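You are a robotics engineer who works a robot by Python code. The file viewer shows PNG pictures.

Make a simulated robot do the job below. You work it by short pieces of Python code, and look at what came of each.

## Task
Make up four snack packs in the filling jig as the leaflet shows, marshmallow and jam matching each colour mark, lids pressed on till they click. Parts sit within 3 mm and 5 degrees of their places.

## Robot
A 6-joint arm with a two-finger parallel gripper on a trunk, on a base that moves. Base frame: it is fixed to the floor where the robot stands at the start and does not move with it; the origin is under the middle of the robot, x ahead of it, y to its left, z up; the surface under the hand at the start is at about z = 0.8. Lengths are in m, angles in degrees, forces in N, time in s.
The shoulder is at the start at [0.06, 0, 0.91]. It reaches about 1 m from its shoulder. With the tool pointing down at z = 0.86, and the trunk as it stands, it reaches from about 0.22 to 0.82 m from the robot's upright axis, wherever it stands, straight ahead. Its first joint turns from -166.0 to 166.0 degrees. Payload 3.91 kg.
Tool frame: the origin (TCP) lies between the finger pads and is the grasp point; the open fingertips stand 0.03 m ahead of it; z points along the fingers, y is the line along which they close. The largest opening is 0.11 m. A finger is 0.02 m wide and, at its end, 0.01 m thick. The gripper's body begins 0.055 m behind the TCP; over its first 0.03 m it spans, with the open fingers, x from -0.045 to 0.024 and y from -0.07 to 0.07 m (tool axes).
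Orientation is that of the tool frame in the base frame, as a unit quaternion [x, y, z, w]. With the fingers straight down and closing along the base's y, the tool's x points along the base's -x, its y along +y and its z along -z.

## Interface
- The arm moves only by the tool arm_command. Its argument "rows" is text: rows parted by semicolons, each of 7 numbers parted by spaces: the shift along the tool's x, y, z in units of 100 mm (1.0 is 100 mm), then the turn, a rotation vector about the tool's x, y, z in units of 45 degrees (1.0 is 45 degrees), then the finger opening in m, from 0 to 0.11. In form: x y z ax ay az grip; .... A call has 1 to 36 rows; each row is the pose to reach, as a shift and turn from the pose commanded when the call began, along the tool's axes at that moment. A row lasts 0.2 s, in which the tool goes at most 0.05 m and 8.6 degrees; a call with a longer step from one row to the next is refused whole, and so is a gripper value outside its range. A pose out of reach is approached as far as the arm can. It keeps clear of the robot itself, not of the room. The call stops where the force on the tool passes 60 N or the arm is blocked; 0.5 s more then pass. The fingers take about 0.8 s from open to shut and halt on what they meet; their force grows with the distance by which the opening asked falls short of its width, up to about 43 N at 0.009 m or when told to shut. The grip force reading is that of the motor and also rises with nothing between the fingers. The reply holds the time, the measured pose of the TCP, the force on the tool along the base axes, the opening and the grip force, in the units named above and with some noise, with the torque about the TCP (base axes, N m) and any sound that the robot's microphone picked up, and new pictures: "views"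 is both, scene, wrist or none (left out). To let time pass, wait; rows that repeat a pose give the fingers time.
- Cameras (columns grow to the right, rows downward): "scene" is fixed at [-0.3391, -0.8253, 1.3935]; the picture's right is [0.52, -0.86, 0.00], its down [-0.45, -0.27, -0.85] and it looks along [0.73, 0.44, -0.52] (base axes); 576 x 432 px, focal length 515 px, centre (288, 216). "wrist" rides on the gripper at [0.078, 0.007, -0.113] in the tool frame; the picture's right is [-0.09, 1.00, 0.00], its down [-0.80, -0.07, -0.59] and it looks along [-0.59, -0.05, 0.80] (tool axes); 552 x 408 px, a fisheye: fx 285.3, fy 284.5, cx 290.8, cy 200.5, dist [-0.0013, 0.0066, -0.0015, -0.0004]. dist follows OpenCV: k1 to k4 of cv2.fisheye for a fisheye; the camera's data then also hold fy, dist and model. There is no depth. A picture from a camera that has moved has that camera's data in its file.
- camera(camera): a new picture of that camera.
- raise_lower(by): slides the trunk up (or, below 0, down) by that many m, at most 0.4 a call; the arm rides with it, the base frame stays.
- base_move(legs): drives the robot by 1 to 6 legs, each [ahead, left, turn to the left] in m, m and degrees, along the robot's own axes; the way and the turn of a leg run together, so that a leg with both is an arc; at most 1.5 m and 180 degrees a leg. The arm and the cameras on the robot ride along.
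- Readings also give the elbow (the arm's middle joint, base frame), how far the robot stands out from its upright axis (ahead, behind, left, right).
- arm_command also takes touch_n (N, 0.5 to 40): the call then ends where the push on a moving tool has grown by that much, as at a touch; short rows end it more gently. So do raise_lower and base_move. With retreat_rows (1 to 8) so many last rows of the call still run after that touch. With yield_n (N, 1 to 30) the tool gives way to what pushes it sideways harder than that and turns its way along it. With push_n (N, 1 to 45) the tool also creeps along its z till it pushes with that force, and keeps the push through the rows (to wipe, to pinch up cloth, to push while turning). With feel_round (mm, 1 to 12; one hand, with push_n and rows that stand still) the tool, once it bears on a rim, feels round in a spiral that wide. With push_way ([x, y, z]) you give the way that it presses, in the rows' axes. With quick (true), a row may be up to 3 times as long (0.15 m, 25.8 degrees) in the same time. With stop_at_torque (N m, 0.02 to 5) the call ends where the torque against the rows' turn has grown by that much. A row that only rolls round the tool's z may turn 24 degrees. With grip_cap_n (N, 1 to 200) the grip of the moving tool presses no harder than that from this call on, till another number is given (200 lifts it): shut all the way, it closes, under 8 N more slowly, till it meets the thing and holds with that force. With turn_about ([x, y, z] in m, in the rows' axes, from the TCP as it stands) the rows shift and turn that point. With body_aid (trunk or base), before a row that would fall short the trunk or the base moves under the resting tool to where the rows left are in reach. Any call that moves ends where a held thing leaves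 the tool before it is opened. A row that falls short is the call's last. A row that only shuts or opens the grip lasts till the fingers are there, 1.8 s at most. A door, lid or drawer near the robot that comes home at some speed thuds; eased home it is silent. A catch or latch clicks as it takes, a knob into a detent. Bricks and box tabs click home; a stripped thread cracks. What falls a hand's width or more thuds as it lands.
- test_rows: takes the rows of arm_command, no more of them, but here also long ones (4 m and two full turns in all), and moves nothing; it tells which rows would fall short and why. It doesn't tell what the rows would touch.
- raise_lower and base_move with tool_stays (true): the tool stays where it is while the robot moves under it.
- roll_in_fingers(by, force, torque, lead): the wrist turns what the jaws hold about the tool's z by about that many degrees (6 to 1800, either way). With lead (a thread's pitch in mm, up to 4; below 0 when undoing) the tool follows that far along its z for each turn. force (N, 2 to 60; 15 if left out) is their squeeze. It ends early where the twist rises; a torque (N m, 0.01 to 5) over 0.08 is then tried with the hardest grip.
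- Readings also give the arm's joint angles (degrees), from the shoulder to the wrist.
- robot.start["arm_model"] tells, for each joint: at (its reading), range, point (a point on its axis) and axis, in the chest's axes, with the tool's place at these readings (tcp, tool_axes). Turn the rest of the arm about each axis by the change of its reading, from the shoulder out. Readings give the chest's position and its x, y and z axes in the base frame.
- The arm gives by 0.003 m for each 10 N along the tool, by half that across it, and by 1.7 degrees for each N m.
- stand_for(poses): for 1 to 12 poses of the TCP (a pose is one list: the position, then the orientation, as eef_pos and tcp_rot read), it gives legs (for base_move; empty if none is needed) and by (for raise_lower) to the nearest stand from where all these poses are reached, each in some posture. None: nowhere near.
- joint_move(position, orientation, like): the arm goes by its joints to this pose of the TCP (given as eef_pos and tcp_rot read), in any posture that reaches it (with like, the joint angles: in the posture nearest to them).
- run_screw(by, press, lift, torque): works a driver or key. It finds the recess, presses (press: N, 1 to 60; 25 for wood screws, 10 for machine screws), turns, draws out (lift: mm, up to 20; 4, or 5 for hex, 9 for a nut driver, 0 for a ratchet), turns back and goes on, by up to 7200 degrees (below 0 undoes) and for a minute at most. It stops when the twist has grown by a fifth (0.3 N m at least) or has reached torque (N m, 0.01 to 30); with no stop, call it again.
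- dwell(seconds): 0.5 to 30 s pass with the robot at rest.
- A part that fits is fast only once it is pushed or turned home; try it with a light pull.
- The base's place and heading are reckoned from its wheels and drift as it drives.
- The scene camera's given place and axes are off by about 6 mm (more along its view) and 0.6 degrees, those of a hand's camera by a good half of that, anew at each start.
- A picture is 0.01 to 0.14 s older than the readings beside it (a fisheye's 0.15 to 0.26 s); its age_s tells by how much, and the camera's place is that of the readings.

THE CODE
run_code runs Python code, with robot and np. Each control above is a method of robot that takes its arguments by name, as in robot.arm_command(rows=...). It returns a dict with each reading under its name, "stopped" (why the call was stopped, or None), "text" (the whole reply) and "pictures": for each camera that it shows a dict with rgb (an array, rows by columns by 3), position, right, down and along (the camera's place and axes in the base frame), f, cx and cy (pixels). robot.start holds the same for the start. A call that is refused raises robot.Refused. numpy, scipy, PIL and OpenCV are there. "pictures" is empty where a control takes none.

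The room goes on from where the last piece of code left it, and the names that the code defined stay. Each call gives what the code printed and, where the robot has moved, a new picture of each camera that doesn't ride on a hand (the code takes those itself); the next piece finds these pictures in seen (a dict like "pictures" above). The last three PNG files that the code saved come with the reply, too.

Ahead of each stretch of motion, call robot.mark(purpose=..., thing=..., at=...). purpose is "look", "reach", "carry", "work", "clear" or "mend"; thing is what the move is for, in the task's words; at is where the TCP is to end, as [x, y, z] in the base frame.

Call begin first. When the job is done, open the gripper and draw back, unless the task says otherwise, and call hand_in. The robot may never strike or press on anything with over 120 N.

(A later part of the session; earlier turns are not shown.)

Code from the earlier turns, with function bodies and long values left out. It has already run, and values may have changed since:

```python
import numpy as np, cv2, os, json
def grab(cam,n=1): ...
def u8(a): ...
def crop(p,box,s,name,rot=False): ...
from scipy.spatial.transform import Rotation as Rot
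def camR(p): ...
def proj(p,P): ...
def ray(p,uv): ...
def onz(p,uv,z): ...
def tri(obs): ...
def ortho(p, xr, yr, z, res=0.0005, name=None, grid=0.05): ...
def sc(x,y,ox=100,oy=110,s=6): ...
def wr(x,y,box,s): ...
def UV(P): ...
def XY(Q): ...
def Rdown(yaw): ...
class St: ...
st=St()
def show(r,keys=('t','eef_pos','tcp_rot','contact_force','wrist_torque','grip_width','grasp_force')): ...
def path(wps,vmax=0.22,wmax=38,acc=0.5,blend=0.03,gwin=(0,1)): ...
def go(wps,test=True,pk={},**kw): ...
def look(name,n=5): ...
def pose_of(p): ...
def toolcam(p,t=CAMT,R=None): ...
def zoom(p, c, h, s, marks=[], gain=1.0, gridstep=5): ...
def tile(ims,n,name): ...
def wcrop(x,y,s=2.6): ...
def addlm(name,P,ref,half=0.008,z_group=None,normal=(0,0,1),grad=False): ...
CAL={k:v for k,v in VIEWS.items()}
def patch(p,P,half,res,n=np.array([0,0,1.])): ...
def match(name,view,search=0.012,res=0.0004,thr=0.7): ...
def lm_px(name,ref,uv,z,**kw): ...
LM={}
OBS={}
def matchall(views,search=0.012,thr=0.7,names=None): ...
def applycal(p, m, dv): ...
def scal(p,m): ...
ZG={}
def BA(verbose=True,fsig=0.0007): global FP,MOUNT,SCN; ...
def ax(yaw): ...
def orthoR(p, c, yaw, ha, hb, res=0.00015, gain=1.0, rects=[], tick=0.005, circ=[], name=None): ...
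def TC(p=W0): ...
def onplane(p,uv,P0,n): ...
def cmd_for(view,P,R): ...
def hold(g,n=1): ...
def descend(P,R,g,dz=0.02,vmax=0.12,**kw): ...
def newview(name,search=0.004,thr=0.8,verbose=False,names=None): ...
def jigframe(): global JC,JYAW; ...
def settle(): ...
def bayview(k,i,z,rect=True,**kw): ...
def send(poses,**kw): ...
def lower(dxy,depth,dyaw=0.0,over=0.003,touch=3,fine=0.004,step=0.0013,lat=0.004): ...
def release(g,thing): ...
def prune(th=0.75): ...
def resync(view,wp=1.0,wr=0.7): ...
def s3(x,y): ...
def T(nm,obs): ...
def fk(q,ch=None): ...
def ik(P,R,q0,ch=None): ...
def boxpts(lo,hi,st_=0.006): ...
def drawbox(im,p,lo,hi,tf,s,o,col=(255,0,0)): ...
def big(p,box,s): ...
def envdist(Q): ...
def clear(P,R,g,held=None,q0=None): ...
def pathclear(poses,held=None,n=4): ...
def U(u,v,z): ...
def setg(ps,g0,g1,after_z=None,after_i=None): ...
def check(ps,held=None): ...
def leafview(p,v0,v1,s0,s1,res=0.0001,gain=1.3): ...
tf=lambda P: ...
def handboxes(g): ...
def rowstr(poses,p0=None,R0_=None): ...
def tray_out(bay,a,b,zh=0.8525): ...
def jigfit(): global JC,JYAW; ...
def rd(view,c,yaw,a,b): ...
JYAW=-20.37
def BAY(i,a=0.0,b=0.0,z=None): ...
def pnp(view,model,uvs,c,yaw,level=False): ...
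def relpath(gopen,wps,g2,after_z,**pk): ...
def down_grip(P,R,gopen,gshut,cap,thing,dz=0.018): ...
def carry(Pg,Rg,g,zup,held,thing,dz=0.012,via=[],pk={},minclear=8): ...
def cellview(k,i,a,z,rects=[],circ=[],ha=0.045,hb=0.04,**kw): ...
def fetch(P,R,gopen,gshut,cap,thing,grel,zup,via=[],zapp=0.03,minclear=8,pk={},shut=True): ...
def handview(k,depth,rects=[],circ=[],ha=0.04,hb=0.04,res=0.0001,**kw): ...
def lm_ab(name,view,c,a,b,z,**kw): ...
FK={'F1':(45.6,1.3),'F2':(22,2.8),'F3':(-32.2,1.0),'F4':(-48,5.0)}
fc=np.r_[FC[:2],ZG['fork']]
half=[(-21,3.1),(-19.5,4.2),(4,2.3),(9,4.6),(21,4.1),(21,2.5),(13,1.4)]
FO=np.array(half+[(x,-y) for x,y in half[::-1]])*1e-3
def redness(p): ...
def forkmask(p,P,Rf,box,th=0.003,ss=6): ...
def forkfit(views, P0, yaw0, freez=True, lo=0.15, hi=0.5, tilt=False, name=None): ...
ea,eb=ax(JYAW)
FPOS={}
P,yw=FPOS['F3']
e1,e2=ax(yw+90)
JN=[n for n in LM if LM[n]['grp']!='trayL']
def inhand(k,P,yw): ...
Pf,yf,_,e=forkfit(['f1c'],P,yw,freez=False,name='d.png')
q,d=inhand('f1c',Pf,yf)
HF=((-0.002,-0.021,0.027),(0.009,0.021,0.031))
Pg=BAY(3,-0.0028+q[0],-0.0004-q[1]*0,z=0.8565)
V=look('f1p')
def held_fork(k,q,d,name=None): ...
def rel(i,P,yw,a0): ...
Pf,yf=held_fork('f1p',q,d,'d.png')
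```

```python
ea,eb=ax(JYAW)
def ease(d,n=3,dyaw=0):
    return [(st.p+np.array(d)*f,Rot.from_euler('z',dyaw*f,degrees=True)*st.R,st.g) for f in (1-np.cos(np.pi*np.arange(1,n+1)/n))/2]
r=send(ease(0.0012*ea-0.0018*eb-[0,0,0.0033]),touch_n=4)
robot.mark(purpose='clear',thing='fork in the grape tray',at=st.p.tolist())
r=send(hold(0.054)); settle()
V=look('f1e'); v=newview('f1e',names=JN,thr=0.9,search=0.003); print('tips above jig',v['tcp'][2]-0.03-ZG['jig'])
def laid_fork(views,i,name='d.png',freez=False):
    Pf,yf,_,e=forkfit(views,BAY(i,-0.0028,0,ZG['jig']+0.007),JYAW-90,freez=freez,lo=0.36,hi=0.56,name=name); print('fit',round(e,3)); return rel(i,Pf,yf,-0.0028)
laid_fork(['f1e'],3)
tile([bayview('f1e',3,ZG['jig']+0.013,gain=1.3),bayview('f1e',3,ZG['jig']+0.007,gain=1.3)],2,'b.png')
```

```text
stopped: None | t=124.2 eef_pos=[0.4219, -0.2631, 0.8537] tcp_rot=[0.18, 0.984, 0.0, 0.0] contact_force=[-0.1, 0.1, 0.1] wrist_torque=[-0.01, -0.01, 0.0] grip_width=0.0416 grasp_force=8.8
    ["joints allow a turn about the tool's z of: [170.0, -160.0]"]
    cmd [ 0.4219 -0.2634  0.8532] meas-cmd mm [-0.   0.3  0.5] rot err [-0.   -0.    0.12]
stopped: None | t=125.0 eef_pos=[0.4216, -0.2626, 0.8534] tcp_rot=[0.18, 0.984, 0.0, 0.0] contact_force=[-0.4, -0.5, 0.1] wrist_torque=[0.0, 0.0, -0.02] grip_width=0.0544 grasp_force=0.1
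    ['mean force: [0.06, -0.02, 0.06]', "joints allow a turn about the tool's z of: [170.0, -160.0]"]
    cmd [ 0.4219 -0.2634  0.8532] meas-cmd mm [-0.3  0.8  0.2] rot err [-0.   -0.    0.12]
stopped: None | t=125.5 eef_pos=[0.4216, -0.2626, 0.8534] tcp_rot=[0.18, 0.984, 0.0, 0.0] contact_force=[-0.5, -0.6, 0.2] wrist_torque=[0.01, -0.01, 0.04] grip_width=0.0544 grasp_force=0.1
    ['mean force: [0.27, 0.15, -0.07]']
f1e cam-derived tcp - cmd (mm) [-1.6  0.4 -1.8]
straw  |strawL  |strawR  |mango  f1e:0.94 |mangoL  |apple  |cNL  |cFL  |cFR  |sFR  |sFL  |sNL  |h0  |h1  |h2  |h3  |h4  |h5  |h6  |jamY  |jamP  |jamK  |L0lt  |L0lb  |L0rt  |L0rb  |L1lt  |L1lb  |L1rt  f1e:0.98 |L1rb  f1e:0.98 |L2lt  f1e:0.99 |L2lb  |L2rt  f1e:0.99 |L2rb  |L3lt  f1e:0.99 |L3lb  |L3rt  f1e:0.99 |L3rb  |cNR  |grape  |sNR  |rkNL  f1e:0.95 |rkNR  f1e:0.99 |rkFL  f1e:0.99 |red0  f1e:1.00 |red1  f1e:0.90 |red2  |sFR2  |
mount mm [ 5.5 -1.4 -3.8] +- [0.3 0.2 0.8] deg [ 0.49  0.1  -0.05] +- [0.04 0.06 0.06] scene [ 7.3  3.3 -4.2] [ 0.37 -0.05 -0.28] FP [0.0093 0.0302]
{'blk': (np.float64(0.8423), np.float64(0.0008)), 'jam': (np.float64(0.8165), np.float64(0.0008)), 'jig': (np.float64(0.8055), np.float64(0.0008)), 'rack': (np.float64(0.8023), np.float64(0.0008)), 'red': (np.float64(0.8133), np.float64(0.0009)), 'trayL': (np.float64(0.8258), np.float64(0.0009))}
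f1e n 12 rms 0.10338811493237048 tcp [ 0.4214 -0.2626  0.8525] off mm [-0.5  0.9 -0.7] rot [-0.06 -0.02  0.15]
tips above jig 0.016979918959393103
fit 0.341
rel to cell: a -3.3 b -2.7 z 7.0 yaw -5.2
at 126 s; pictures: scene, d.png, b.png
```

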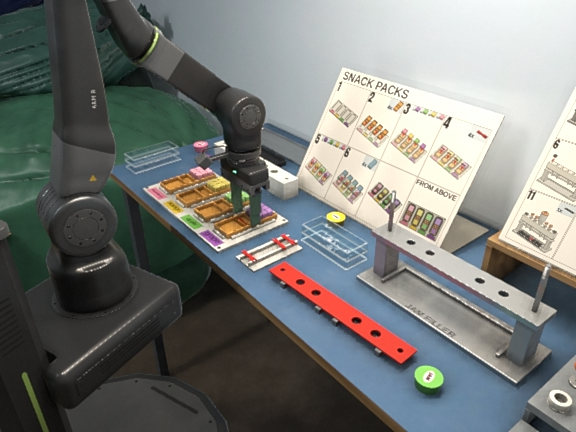

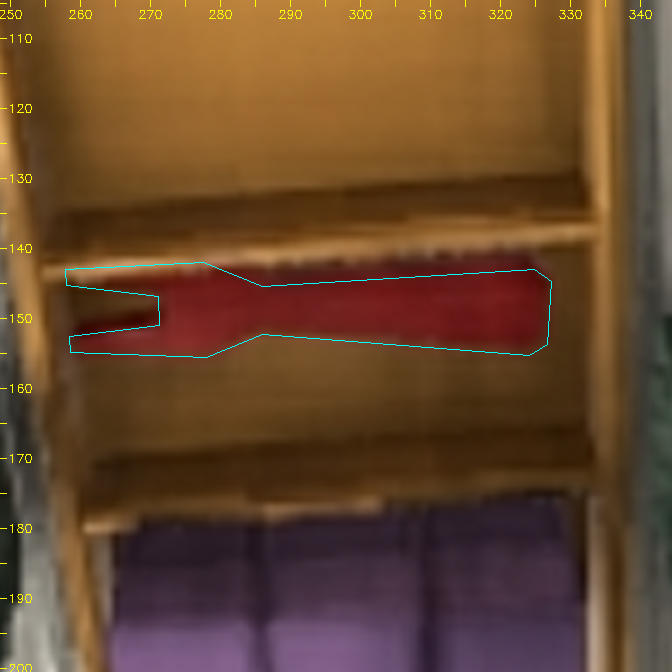

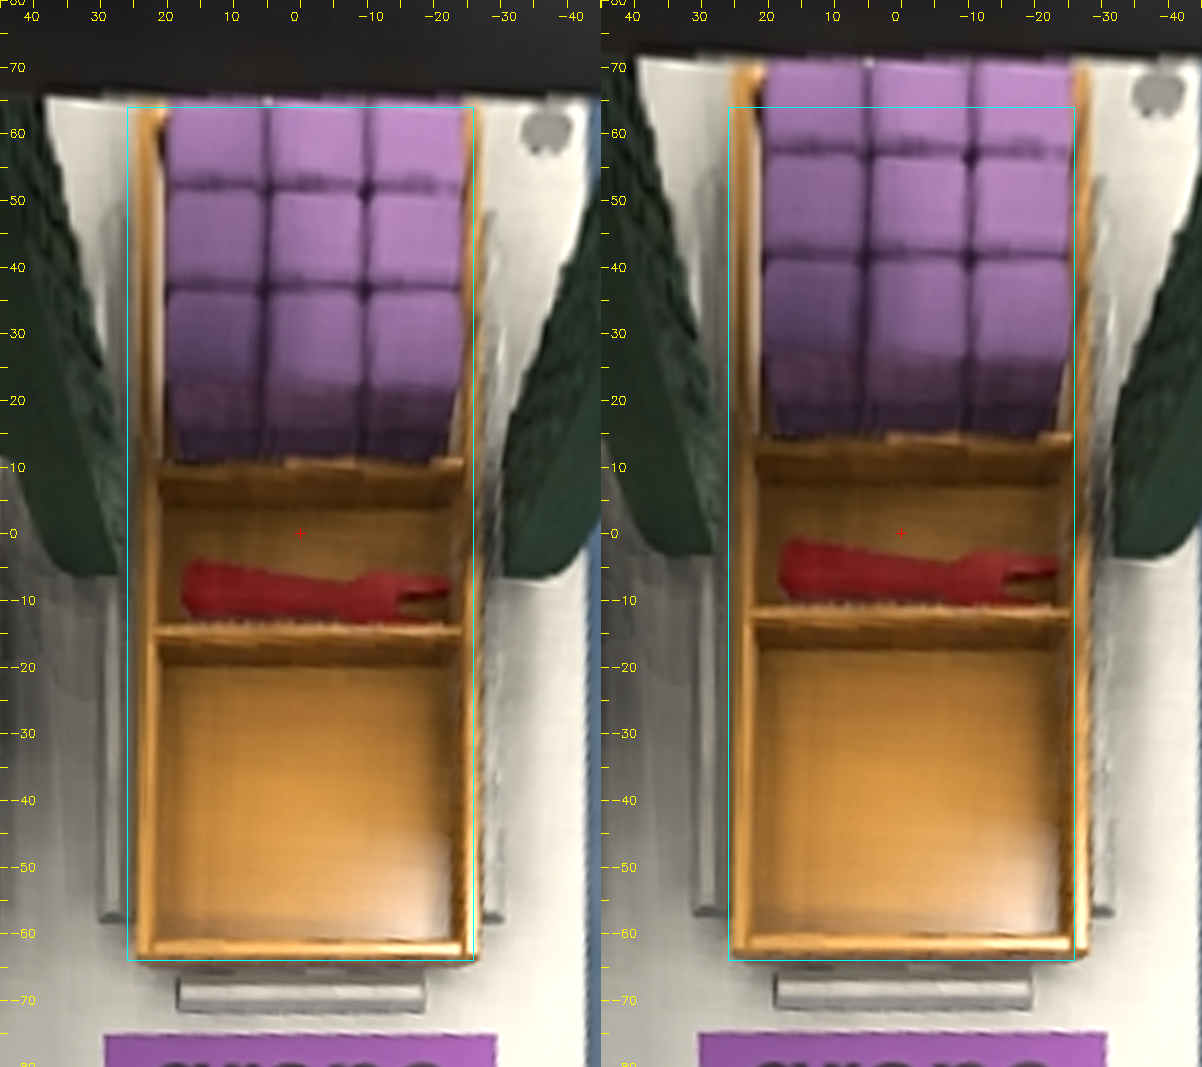

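```python
resync('f1e',1.0,0.7)
Rm=Rdown(JYAW+90-2.5); Ph=BAY(3,-0.0221,-0.0027,z=ZG['jig']+0.020+0.03)
ps=path([(st.p+[0,0,0.016],st.R,0.054),(Ph+[0,0,0.014],Rm,0.025),(Ph,Rm,0.025)],vmax=0.15,wmax=41,acc=0.3,blend=0.012)
ps=setg(ps,0.054,0.025,after_z=st.p[2]+0.012); print(len(ps)); check(ps)
robot.mark(purpose='mend',thing='fork in the grape tray',at=(Ph-[0,0,0.01]).tolist())
send(ps); settle()
V=look('f1m'); v=newview('f1m',names=JN,thr=0.9,search=0.003); jigfit()
laid_fork(['f1e','f1m'],3,freez=True)
tile([bayview('f1m',3,ZG['jig']+0.013,gain=1.3),bayview('f1m',3,ZG['jig']+0.007,gain=1.3)],2,'b.png')
```

```text
15
clearance mm: [(64, ('f-u', 'lidsM'), 0), (66, ('f-', 'lidsM'), 0), (79, ('body', 'lidsM'), 0), (100, ('bump', 'lidsM'), 0), (112, ('f+', 'lidsM'), 1), (115, ('f+u', 'lidsM'), 1)]
stopped: None | t=129.2 eef_pos=[0.4007, -0.2559, 0.8572] tcp_rot=[-0.553, 0.833, 0.003, -0.001] contact_force=[0.1, -0.4, 0.1] wrist_torque=[0.02, 0.0, 0.02] grip_width=0.0245 grasp_force=0.0
    ["joints allow a turn about the tool's z of: [260.0, -80.0]"]
    cmd [ 0.3992 -0.2555  0.8555] meas-cmd mm [ 1.5 -0.4  1.7] rot err [0.22 0.29 0.07]
stopped: None | t=129.7 eef_pos=[0.4007, -0.2559, 0.8572] tcp_rot=[-0.553, 0.833, 0.003, -0.001] contact_force=[0.8, -0.1, 0.2] wrist_torque=[0.01, -0.01, 0.02] grip_width=0.0245 grasp_force=0.2
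    ['mean force: [0.3, 0.07, 0.02]']
f1m cam-derived tcp - cmd (mm) [ 0.3 -1.9  0.9]
straw  |strawL  |strawR  |mango  |mangoL  |apple  |cNL  |cFL  |cFR  |sFR  |sFL  |sNL  |h0  |h1  |h2  |h3  |h4  |h5  |h6  f1m:0.99 |jamY  f1m:0.99 |jamP  |jamK  |L0lt  |L0lb  |L0rt  |L0rb  |L1lt  |L1lb  |L1rt  |L1rb  |L2lt  |L2lb  |L2rt  f1m:0.99 |L2rb  f1m:0.99 |L3lt  f1m:0.98 |L3lb  f1m:0.99 |L3rt  f1m:0.99 |L3rb  f1m:0.99 |cNR  f1m:1.00 |grape  f1m:0.94 |sNR  |rkNL  f1m:0.98 |rkNR  |rkFL  f1m:0.99 |red0  |red1  |red2  |sFR2  |
mount mm [ 5.5 -1.4 -3.9] +- [0.2 0.2 0.8] deg [ 0.49  0.11 -0.04] +- [0.04 0.06 0.06] scene [ 7.1  3.4 -4.1] [ 0.37 -0.05 -0.29] FP [0.0093 0.0302]
{'blk': (np.float64(0.8423), np.float64(0.0008)), 'jam': (np.float64(0.8165), np.float64(0.0008)), 'jig': (np.float64(0.8056), np.float64(0.0008)), 'rack': (np.float64(0.8024), np.float64(0.0008)), 'red': (np.float64(0.8133), np.float64(0.0009)), 'trayL': (np.float64(0.8258), np.float64(0.0009))}
f1m n 12 rms 0.07734798162774353 tcp [ 0.4001 -0.2571  0.8565] off mm [ 0.8 -1.6  1. ] rot [0.2  0.12 0.17]
jig [ 0.4636 -0.1456  0.8056] -20.44 res mm 0.2
fit 0.411
rel to cell: a -3.5 b -2.6 z 7.1 yaw -5.5
at 130 s; pictures: scene, d.png, b.png
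```

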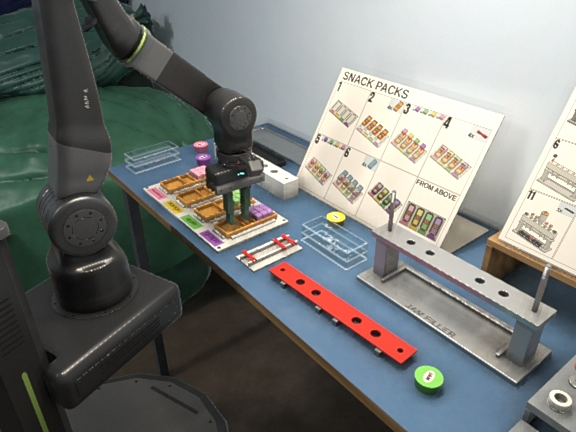

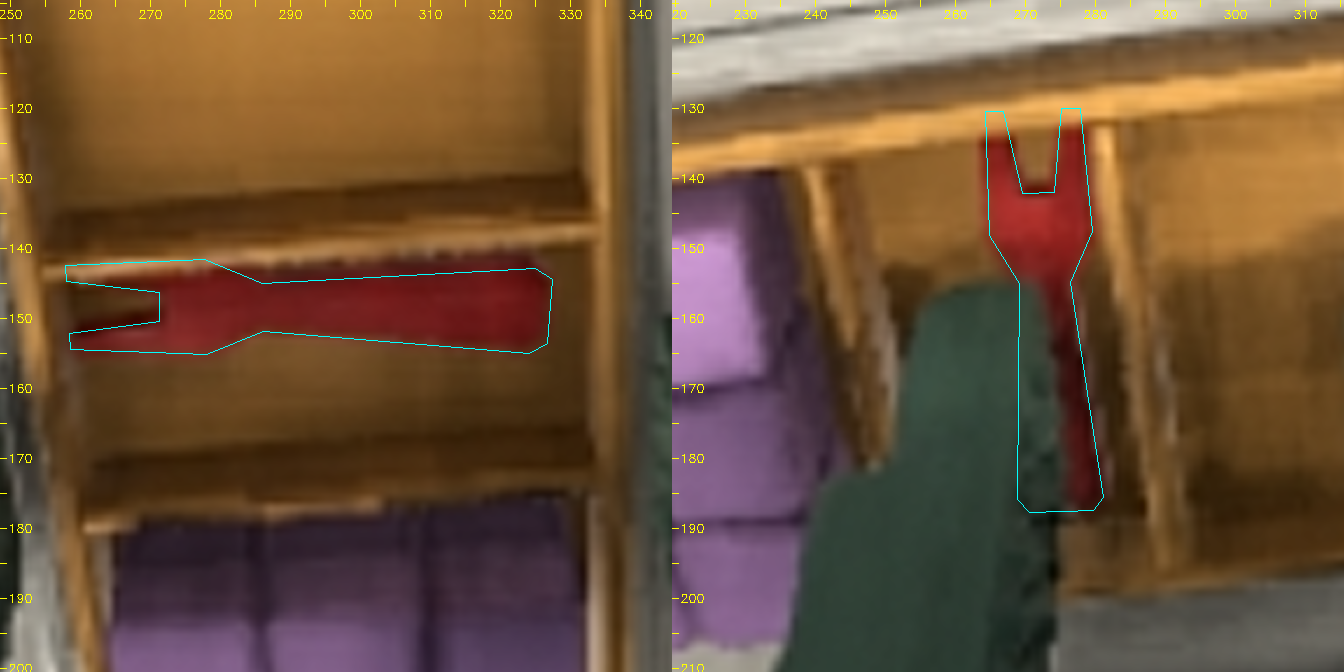

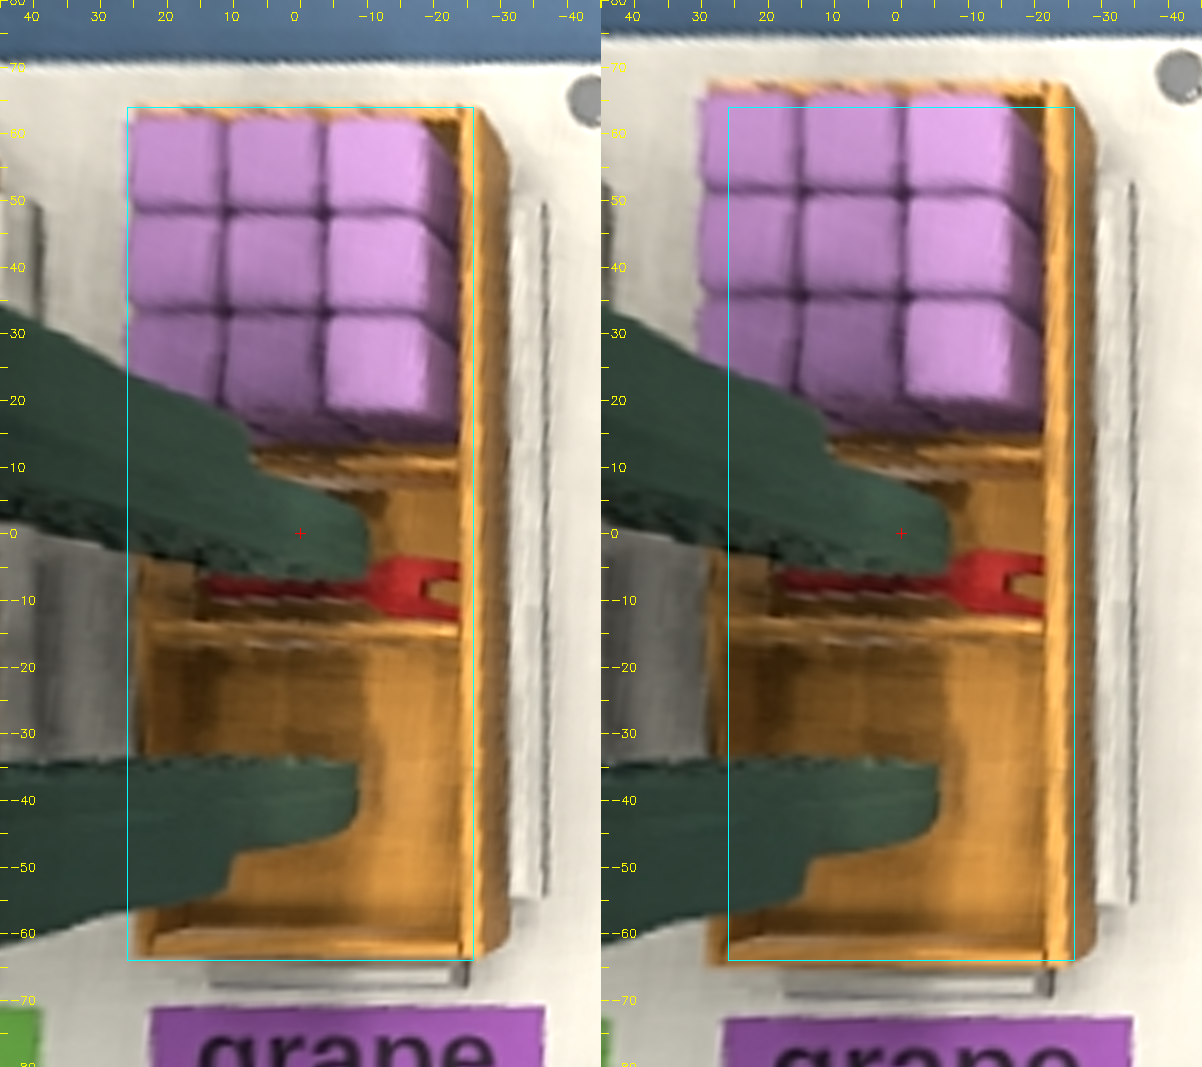

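```python
ea,eb=ax(JYAW); z0=st.r['eef_pos'][2]
r=lower(-0.0012*ea+0.001*eb,0.0108,touch=2.5,fine=0.004,lat=0.003,over=0.003,step=0.001); print('sank',z0-r['eef_pos'][2])
V=look('f1n'); v=newview('f1n',names=JN,thr=0.9,search=0.003); print('tips above jig',v['tcp'][2]-0.03-ZG['jig'])
tile([bayview('f1n',3,ZG['jig']+0.007,gain=1.3)],1,'b.png')
```

```text
stopped: stopped in row 8: the force on the tool changed by as much as was asked; the commanded pose now lies on the row's line, as far along as the tool got | t=131.8 eef_pos=[0.3996, -0.2545, 0.8458] tcp_rot=[-0.553, 0.833, 0.002, 0.0] contact_force=[-0.4, 0.1, 1.0] wrist_torque=[-0.02, -0.02, 0.0] grip_width=0.0244 grasp_force=0.1
    ["joints allow a turn about the tool's z of: [260.0, -80.0]", "stopped in row 8: the force on the tool changed by as much as was asked; the commanded pose now lies on the row's line, as far along as the tool got"]
    cmd [ 0.3985 -0.2541  0.8441] meas-cmd mm [ 1.1 -0.4  1.7] rot err [0.19 0.13 0.07]
sank 0.011399999999999966
f1n cam-derived tcp - cmd (mm) [ 0.3 -0.1  0.5]
straw  |strawL  |strawR  |mango  |mangoL  |apple  |cNL  |cFL  |cFR  |sFR  |sFL  |sNL  |h0  |h1  |h2  |h3  |h4  |h5  |h6  f1n:0.99 |jamY  f1n:0.98 |jamP  |jamK  |L0lt  |L0lb  |L0rt  |L0rb  |L1lt  |L1lb  |L1rt  |L1rb  |L2lt  |L2lb  |L2rt  f1n:0.99 |L2rb  f1n:0.98 |L3lt  f1n:0.96 |L3lb  f1n:0.99 |L3rt  f1n:0.99 |L3rb  f1n:0.98 |cNR  f1n:0.99 |grape  f1n:0.93 |sNR  |rkNL  f1n:0.98 |rkNR  |rkFL  f1n:0.99 |red0  |red1  |red2  |sFR2  |
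mount mm [ 5.6 -1.4 -4. ] +- [0.2 0.2 0.8] deg [ 0.49  0.11 -0.04] +- [0.04 0.05 0.06] scene [ 7.   3.7 -4. ] [ 0.37 -0.05 -0.3 ] FP [0.0093 0.0302]
{'blk': (np.float64(0.8424), np.float64(0.0008)), 'jam': (np.float64(0.8166), np.float64(0.0008)), 'jig': (np.float64(0.8056), np.float64(0.0008)), 'rack': (np.float64(0.8025), np.float64(0.0008)), 'red': (np.float64(0.8134), np.float64(0.0009)), 'trayL': (np.float64(0.8259), np.float64(0.0009))}
f1n n 12 rms 0.08108782124605726 tcp [ 0.3991 -0.2548  0.845 ] off mm [ 0.7 -0.7  0.9] rot [0.13 0.06 0.18]
tips above jig 0.009364360760571566
at 132 s; pictures: scene, b.png
```

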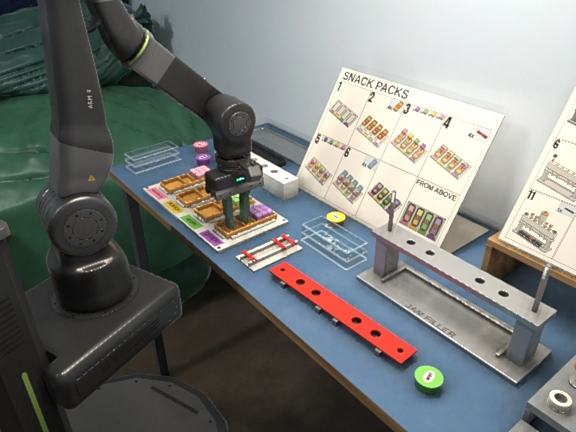

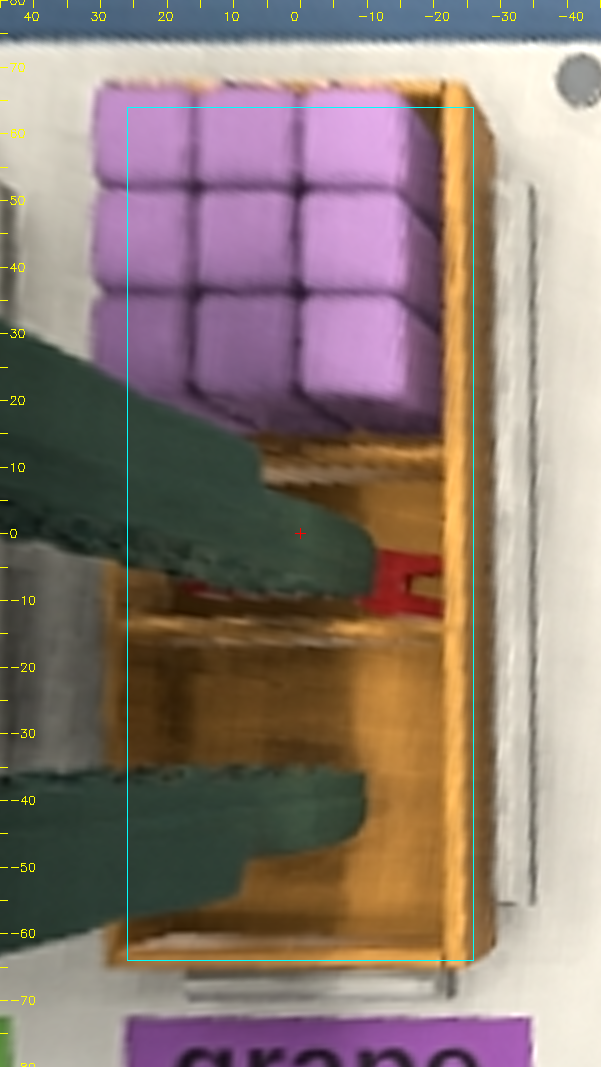

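```python
def drag(C,d,dyaw,press=0.0007,n=5):
    ps=[(st.p-[0,0,press],st.R,st.g)]
    for f in (1-np.cos(np.pi*np.arange(1,n+1)/n))/2:
        Rz=Rot.from_euler('z',dyaw*f,degrees=True); ps.append((C+Rz.apply(st.p-C)+np.array(d)*f-[0,0,press],Rz*st.R,st.g))
    robot.mark(purpose='mend',thing='fork',at=ps[-1][0].tolist())
    return send(ps)
C=BAY(3,-0.0063,-0.0026,st.p[2])-[0.0007,-0.0007,0]
r=drag(C,0.004*ea+0.0018*eb,5.5); settle()
V=look('f1o'); v=newview('f1o',names=JN,thr=0.9,search=0.003)
tile([orthoR(CAL[k],BAY(3,-0.0028,0,ZG['jig']+0.0068),JYAW,0.022,0.032,res=0.00008,gain=1.4,tick=0.0025,rects=[(0.0046,-0.0046,0.021,-0.021)]) for k in ('f1n','f1o')],2,'b.png')
```

```text
stopped: None | t=133.2 eef_pos=[0.4037, -0.256, 0.8452] tcp_rot=[-0.592, 0.806, 0.001, 0.0] contact_force=[-0.4, -0.2, 1.3] wrist_torque=[0.01, -0.03, -0.01] grip_width=0.0244 grasp_force=0.0
    ["joints allow a turn about the tool's z of: [270.0, -70.0]"]
    cmd [ 0.4023 -0.2553  0.8434] meas-cmd mm [ 1.4 -0.7  1.8] rot err [0.09 0.07 0.01]
stopped: None | t=133.7 eef_pos=[0.4036, -0.256, 0.8452] tcp_rot=[-0.592, 0.806, 0.001, 0.0] contact_force=[0.1, 0.2, 0.5] wrist_torque=[-0.02, -0.02, -0.04] grip_width=0.0245 grasp_force=0.2
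    ['mean force: [-0.16, -0.03, 0.47]']
f1o cam-derived tcp - cmd (mm) [ 0.9 -1.5  2.9]
straw  |strawL  |strawR  |mango  |mangoL  |apple  |cNL  |cFL  |cFR  |sFR  |sFL  |sNL  |h0  |h1  |h2  |h3  |h4  |h5  |h6  |jamY  |jamP  |jamK  |L0lt  |L0lb  |L0rt  |L0rb  |L1lt  |L1lb  |L1rt  |L1rb  |L2lt  |L2lb  |L2rt  f1o:0.99 |L2rb  f1o:0.99 |L3lt  f1o:0.98 |L3lb  f1o:0.99 |L3rt  f1o:0.99 |L3rb  f1o:0.99 |cNR  f1o:0.99 |grape  f1o:0.94 |sNR  |rkNL  f1o:0.98 |rkNR  |rkFL  f1o:0.99 |red0  |red1  |red2  |sFR2  |
mount mm [ 5.6 -1.4 -4. ] +- [0.2 0.2 0.8] deg [ 0.49  0.11 -0.03] +- [0.04 0.05 0.06] scene [ 7.1  3.7 -4. ] [ 0.37 -0.05 -0.3 ] FP [0.0093 0.0302]
{'blk': (np.float64(0.8425), np.float64(0.0008)), 'jam': (np.float64(0.8166), np.float64(0.0008)), 'jig': (np.float64(0.8057), np.float64(0.0008)), 'rack': (np.float64(0.8026), np.float64(0.0008)), 'red': (np.float64(0.8134), np.float64(0.0009)), 'trayL': (np.float64(0.8259), np.float64(0.0009))}
f1o n 10 rms 0.1159566555854258 tcp [ 0.4033 -0.2567  0.8455] off mm [ 0.9 -1.5  2.1] rot [ 0.15 -0.1  -0.01]
at 134 s; pictures: scene, b.png
```

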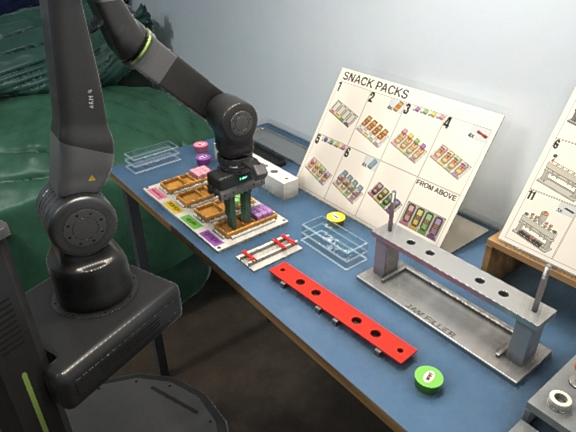

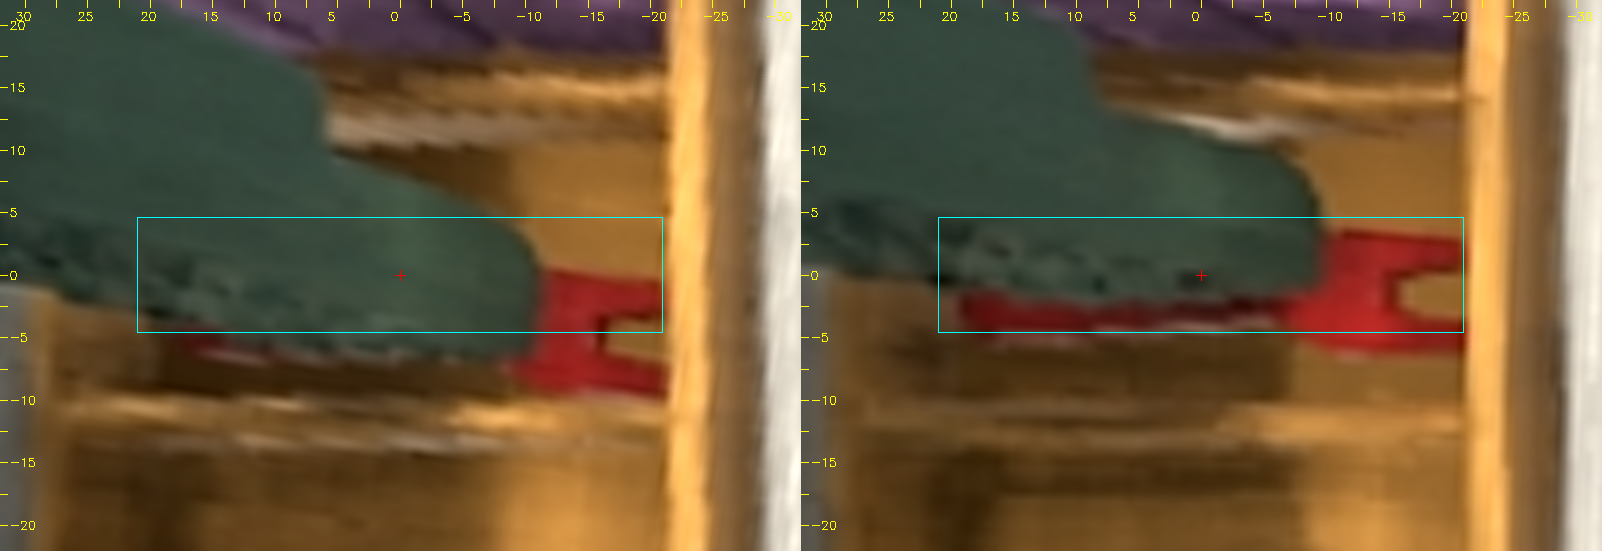

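```python
C=BAY(3,-0.0039,-0.0019,st.p[2])-[0.0009,-0.0012,0]
r=drag(C,0.0014*ea+0.0016*eb,1.2,press=0.0008,n=3); settle()
V=look('f1q'); v=newview('f1q',names=JN,thr=0.9,search=0.003)
tile([orthoR(CAL[k],BAY(3,-0.0028,0,ZG['jig']+0.0068),JYAW,0.022,0.032,res=0.00008,gain=1.4,tick=0.0025,rects=[(0.0046,-0.0046,0.021,-0.021)]) for k in ('f1o','f1q')],2,'b.png')
```

```text
stopped: None | t=134.7 eef_pos=[0.405, -0.2528, 0.8454] tcp_rot=[-0.599, 0.801, 0.0, 0.001] contact_force=[-0.3, 0.0, 4.5] wrist_torque=[-0.01, 0.02, 0.03] grip_width=0.0245 grasp_force=0.0
    ["joints allow a turn about the tool's z of: [270.0, -70.0]"]
    cmd [ 0.4041 -0.2545  0.8426] meas-cmd mm [0.9 1.7 2.8] rot err [ 0.07 -0.09 -0.21]
stopped: None | t=135.2 eef_pos=[0.4052, -0.2528, 0.8454] tcp_rot=[-0.6, 0.8, 0.0, 0.0] contact_force=[-1.0, 0.3, 3.4] wrist_torque=[-0.06, -0.02, -0.03] grip_width=0.0248 grasp_force=0.1
    ['mean force: [-1.02, -0.22, 3.62]']
f1q cam-derived tcp - cmd (mm) [ 0.9 -0.6  2.2]
straw  |strawL  |strawR  |mango  |mangoL  |apple  |cNL  |cFL  |cFR  |sFR  |sFL  |sNL  |h0  |h1  |h2  |h3  |h4  |h5  f1q:0.95 |h6  f1q:0.99 |jamY  |jamP  |jamK  |L0lt  |L0lb  |L0rt  |L0rb  |L1lt  |L1lb  |L1rt  |L1rb  |L2lt  |L2lb  |L2rt  f1q:0.99 |L2rb  f1q:0.99 |L3lt  f1q:0.97 |L3lb  f1q:0.99 |L3rt  f1q:0.99 |L3rb  f1q:0.98 |cNR  f1q:0.99 |grape  f1q:0.94 |sNR  |rkNL  f1q:0.98 |rkNR  |rkFL  f1q:0.99 |red0  |red1  |red2  |sFR2  f1q:0.91 |
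mount mm [ 5.6 -1.4 -4. ] +- [0.2 0.2 0.8] deg [ 0.48  0.11 -0.03] +- [0.04 0.05 0.06] scene [ 7.1  3.8 -4.1] [ 0.37 -0.05 -0.3 ] FP [0.0093 0.0302]
{'blk': (np.float64(0.8425), np.float64(0.0008)), 'jam': (np.float64(0.8166), np.float64(0.0008)), 'jig': (np.float64(0.8057), np.float64(0.0008)), 'rack': (np.float64(0.8026), np.float64(0.0008)), 'red': (np.float64(0.8135), np.float64(0.0009)), 'trayL': (np.float64(0.826), np.float64(0.0009))}
f1q n 13 rms 0.08920126577151737 tcp [ 0.4048 -0.2559  0.8449] off mm [ 0.7 -1.3  2.3] rot [ 0.02 -0.11  0.  ]
at 135 s; pictures: scene, b.png
```

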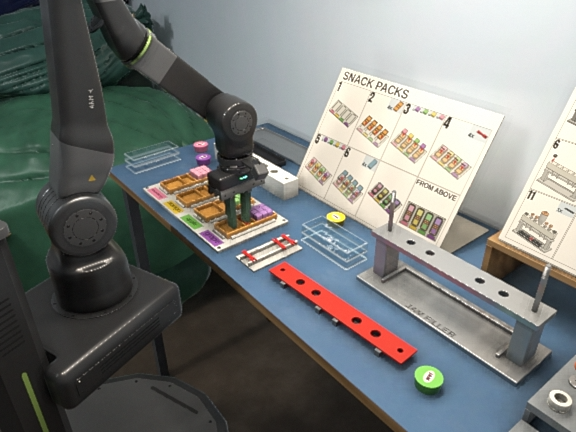

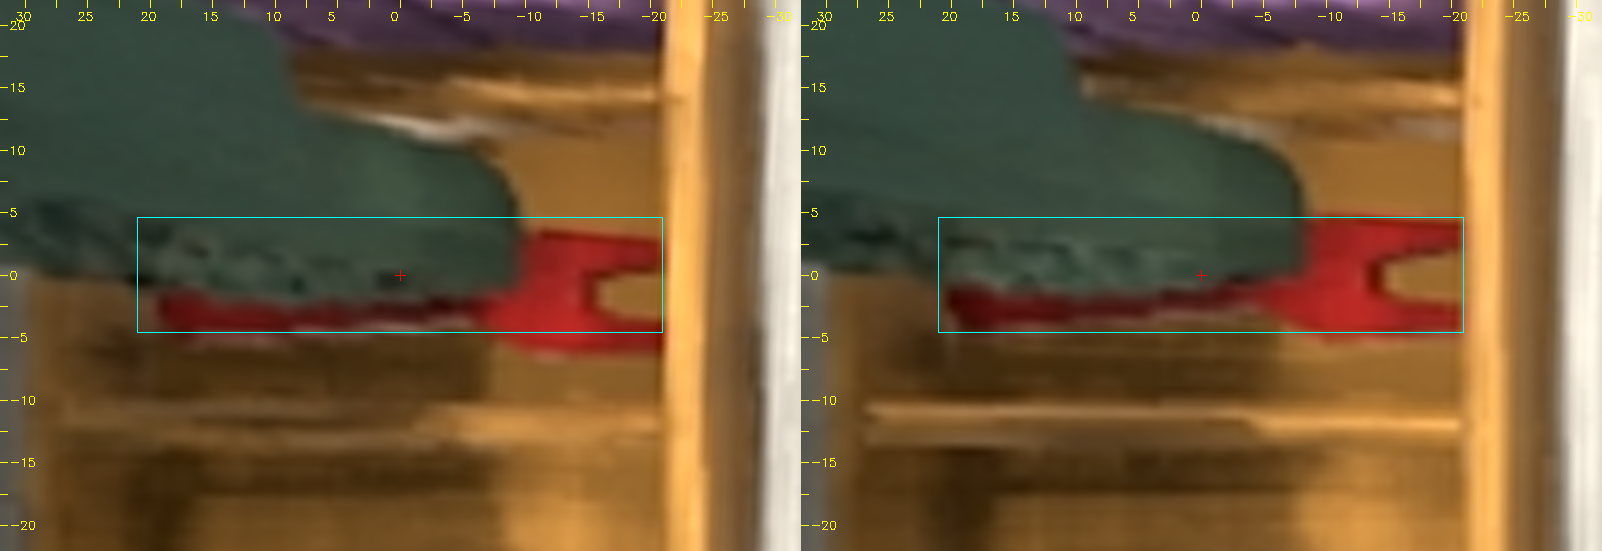

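```python
resync('f1n',0.8,0.7)
P,yw=FPOS['F4']; P=np.r_[P[:2],0.8146]
Pg=P+[0,0,0.03-0.0024]-[-0.0006,-0.0003,0.0]
r=fetch(Pg,Rdown(yw+90),0.054,0.03,5,'fork',0.0245,0.882,zapp=0.025)
V=look('f2c'); v=newview('f2c',names=JN,thr=0.9,search=0.003)
Pf,yf,_,e=forkfit(['f2c'],P,yw,freez=False,name='d.png'); print(e); q,d=inhand('f2c',Pf,yf)
```

```text
19 rows
clearance mm: [(8, ('f-', 'red'), 18), (23, ('f-u', 'red'), 18), (59, ('f-', 'lidsM'), 9), (64, ('f-u', 'lidsM'), 9), (72, ('f+', 'red'), 18), (76, ('f+u', 'red'), 18)]
stopped: None | t=141.5 eef_pos=[0.3181, -0.3392, 0.8435] tcp_rot=[0.178, 0.984, -0.001, 0.0] contact_force=[0.5, -0.2, 1.9] wrist_torque=[-0.04, 0.0, -0.03] grip_width=0.0417 grasp_force=5.3
    ['mean force: [-0.05, 0.01, 0.4]', "joints allow a turn about the tool's z of: [200.0, -140.0]"]
    cmd [ 0.3191 -0.3406  0.8422] meas-cmd mm [-1.   1.4  1.3] rot err [-0.11  0.02 -0.17]
f2c cam-derived tcp - cmd (mm) [-0.5  1.5  0.4]
straw  |strawL  |strawR  |mango  |mangoL  |apple  |cNL  |cFL  |cFR  |sFR  |sFL  |sNL  |h0  |h1  |h2  |h3  |h4  |h5  |h6  |jamY  |jamP  |jamK  |L0lt  |L0lb  |L0rt  |L0rb  |L1lt  |L1lb  |L1rt  |L1rb  |L2lt  |L2lb  |L2rt  f2c:0.99 |L2rb  f2c:0.98 |L3lt  f2c:0.98 |L3lb  f2c:0.99 |L3rt  f2c:0.99 |L3rb  f2c:0.97 |cNR  f2c:0.99 |grape  f2c:0.98 |sNR  |rkNL  f2c:0.96 |rkNR  f2c:0.98 |rkFL  |red0  f2c:1.00 |red1  f2c:0.97 |red2  f2c:0.96 |sFR2  |
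mount mm [ 5.6 -1.3 -4. ] +- [0.2 0.2 0.8] deg [ 0.49  0.11 -0.03] +- [0.04 0.05 0.05] scene [ 7.  4. -4.] [ 0.37 -0.05 -0.32] FP [0.0093 0.0302]
{'blk': (np.float64(0.8425), np.float64(0.0008)), 'jam': (np.float64(0.8166), np.float64(0.0008)), 'jig': (np.float64(0.8057), np.float64(0.0008)), 'rack': (np.float64(0.8025), np.float64(0.0008)), 'red': (np.float64(0.8134), np.float64(0.0009)), 'trayL': (np.float64(0.826), np.float64(0.0009))}
f2c n 13 rms 0.1591723410788294 tcp [ 0.319  -0.3397  0.8429] off mm [-0.1  1.   0.7] rot [-0.23 -0.   -0.06]
0.16043563441936265
in hand mm [-0.2 -0.1 28.3] yaw -89.9
at 142 s; pictures: scene, d.png
```

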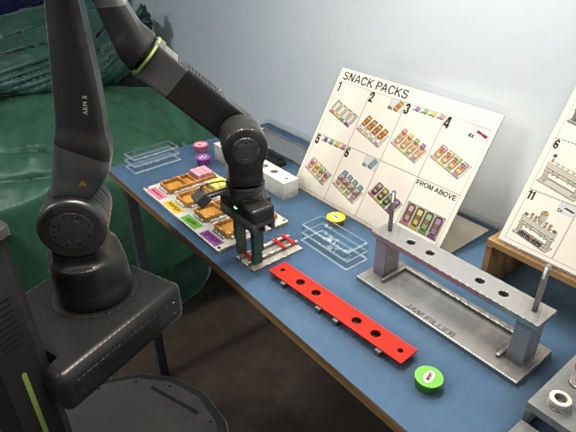

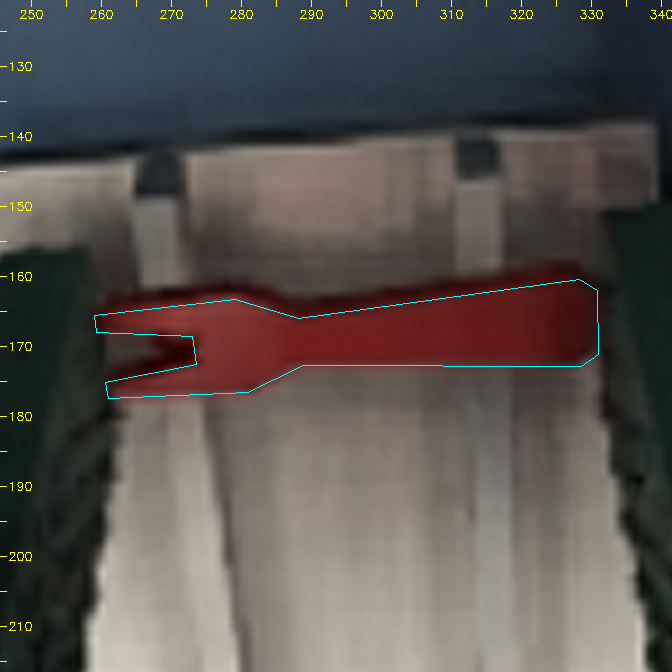

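```python
HF=((-0.005,-0.021,0.027),(0.005,0.021,0.032))
resync('f2c',0.7,0.5)
Pg=BAY(2,-0.0028+q[0],0.0002,z=0.8565)-[-0.0004,0.001,0]
carry(Pg,Rdown(JYAW-(d+90)),0.03,0.885,HF,'fork to the apple tray',dz=0.004)
V=look('f2p'); v=newview('f2p',names=JN,thr=0.9,search=0.003); jigfit()
Pf,yf=held_fork('f2p',q,d,'d.png'); E=rel(2,Pf,yf,-0.0028); print('tips above jig',v['tcp'][2]-0.03-ZG['jig'])
tile([bayview('f2p',2,ZG['jig']+0.013,gain=1.2),bayview('f2p',3,ZG['jig']+0.0068,gain=1.2)],2,'b.png'); laid_fork(['f2p'],3,'c.png')
```

```text
11 rows
clearance mm: [(21, ('f-', 'red'), 0), (25, ('held', 'red'), 0), (33, ('f-u', 'red'), 0), (61, ('f+', 'red'), 0), (67, ('f+u', 'red'), 0), (86, ('f-', 'lidsM'), 4)]
stopped: None | t=144.1 eef_pos=[0.4495, -0.1836, 0.857] tcp_rot=[0.178, 0.984, -0.001, 0.0] contact_force=[-0.4, 0.2, -0.4] wrist_torque=[0.02, -0.03, -0.02] grip_width=0.0416 grasp_force=5.4
    ["joints allow a turn about the tool's z of: [160.0, -180.0]"]
    cmd [ 0.447  -0.1837  0.8565] meas-cmd mm [2.5 0.1 0.5] rot err [-0.11  0.02  0.04]
stopped: None | t=144.6 eef_pos=[0.4494, -0.1836, 0.8571] tcp_rot=[0.178, 0.984, 0.0, -0.001] contact_force=[0.6, 0.1, 0.8] wrist_torque=[0.02, 0.03, 0.02] grip_width=0.0416 grasp_force=5.3
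    ['mean force: [-0.11, 0.51, -0.08]']
f2p cam-derived tcp - cmd (mm) [-0.1  0.3  0.2]
straw  f2p:0.93 |strawL  |strawR  f2p:0.97 |mango  |mangoL  f2p:0.97 |apple  |cNL  |cFL  |cFR  |sFR  |sFL  |sNL  |h0  f2p:0.99 |h1  |h2  |h3  |h4  |h5  |h6  |jamY  |jamP  f2p:0.98 |jamK  |L0lt  |L0lb  |L0rt  f2p:0.97 |L0rb  f2p:0.99 |L1lt  f2p:0.98 |L1lb  f2p:0.99 |L1rt  f2p:0.97 |L1rb  |L2lt  f2p:0.99 |L2lb  |L2rt  f2p:1.00 |L2rb  f2p:0.99 |L3lt  f2p:0.99 |L3lb  f2p:0.99 |L3rt  f2p:0.99 |L3rb  f2p:0.99 |cNR  f2p:1.00 |grape  f2p:0.98 |sNR  |rkNL  f2p:0.92 |rkNR  f2p:0.99 |rkFL  f2p:0.95 |red0  f2p:0.97 |red1  |red2  |sFR2  |
mount mm [ 5.6 -1.3 -4. ] +- [0.2 0.2 0.8] deg [ 0.49  0.11 -0.02] +- [0.04 0.05 0.05] scene [ 6.9  3.9 -3.9] [ 0.37 -0.04 -0.31] FP [0.0093 0.0302]
{'blk': (np.float64(0.8425), np.float64(0.0008)), 'jam': (np.float64(0.8166), np.float64(0.0008)), 'jig': (np.float64(0.8058), np.float64(0.0008)), 'rack': (np.float64(0.8025), np.float64(0.0008)), 'red': (np.float64(0.8134), np.float64(0.0009)), 'trayL': (np.float64(0.826), np.float64(0.0009))}
f2p n 23 rms 0.14371518485287843 tcp [ 0.447  -0.1827  0.8565] off mm [0.1 1.  0. ] rot [-0.16  0.07  0.19]
jig [ 0.4635 -0.1455  0.8058] -20.45 res mm 0.18
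fit 0.349
in hand mm [-0.5 -0.  28.3] yaw -91.1
rel to cell: a 0.9 b 0.2 z 22.5 yaw -1.0
tips above jig 0.020768367728271953
fit 0.309
rel to cell: a 0.1 b -1.2 z 7.0 yaw 0.0
at 145 s; pictures: scene, d.png, b.png, c.png
```

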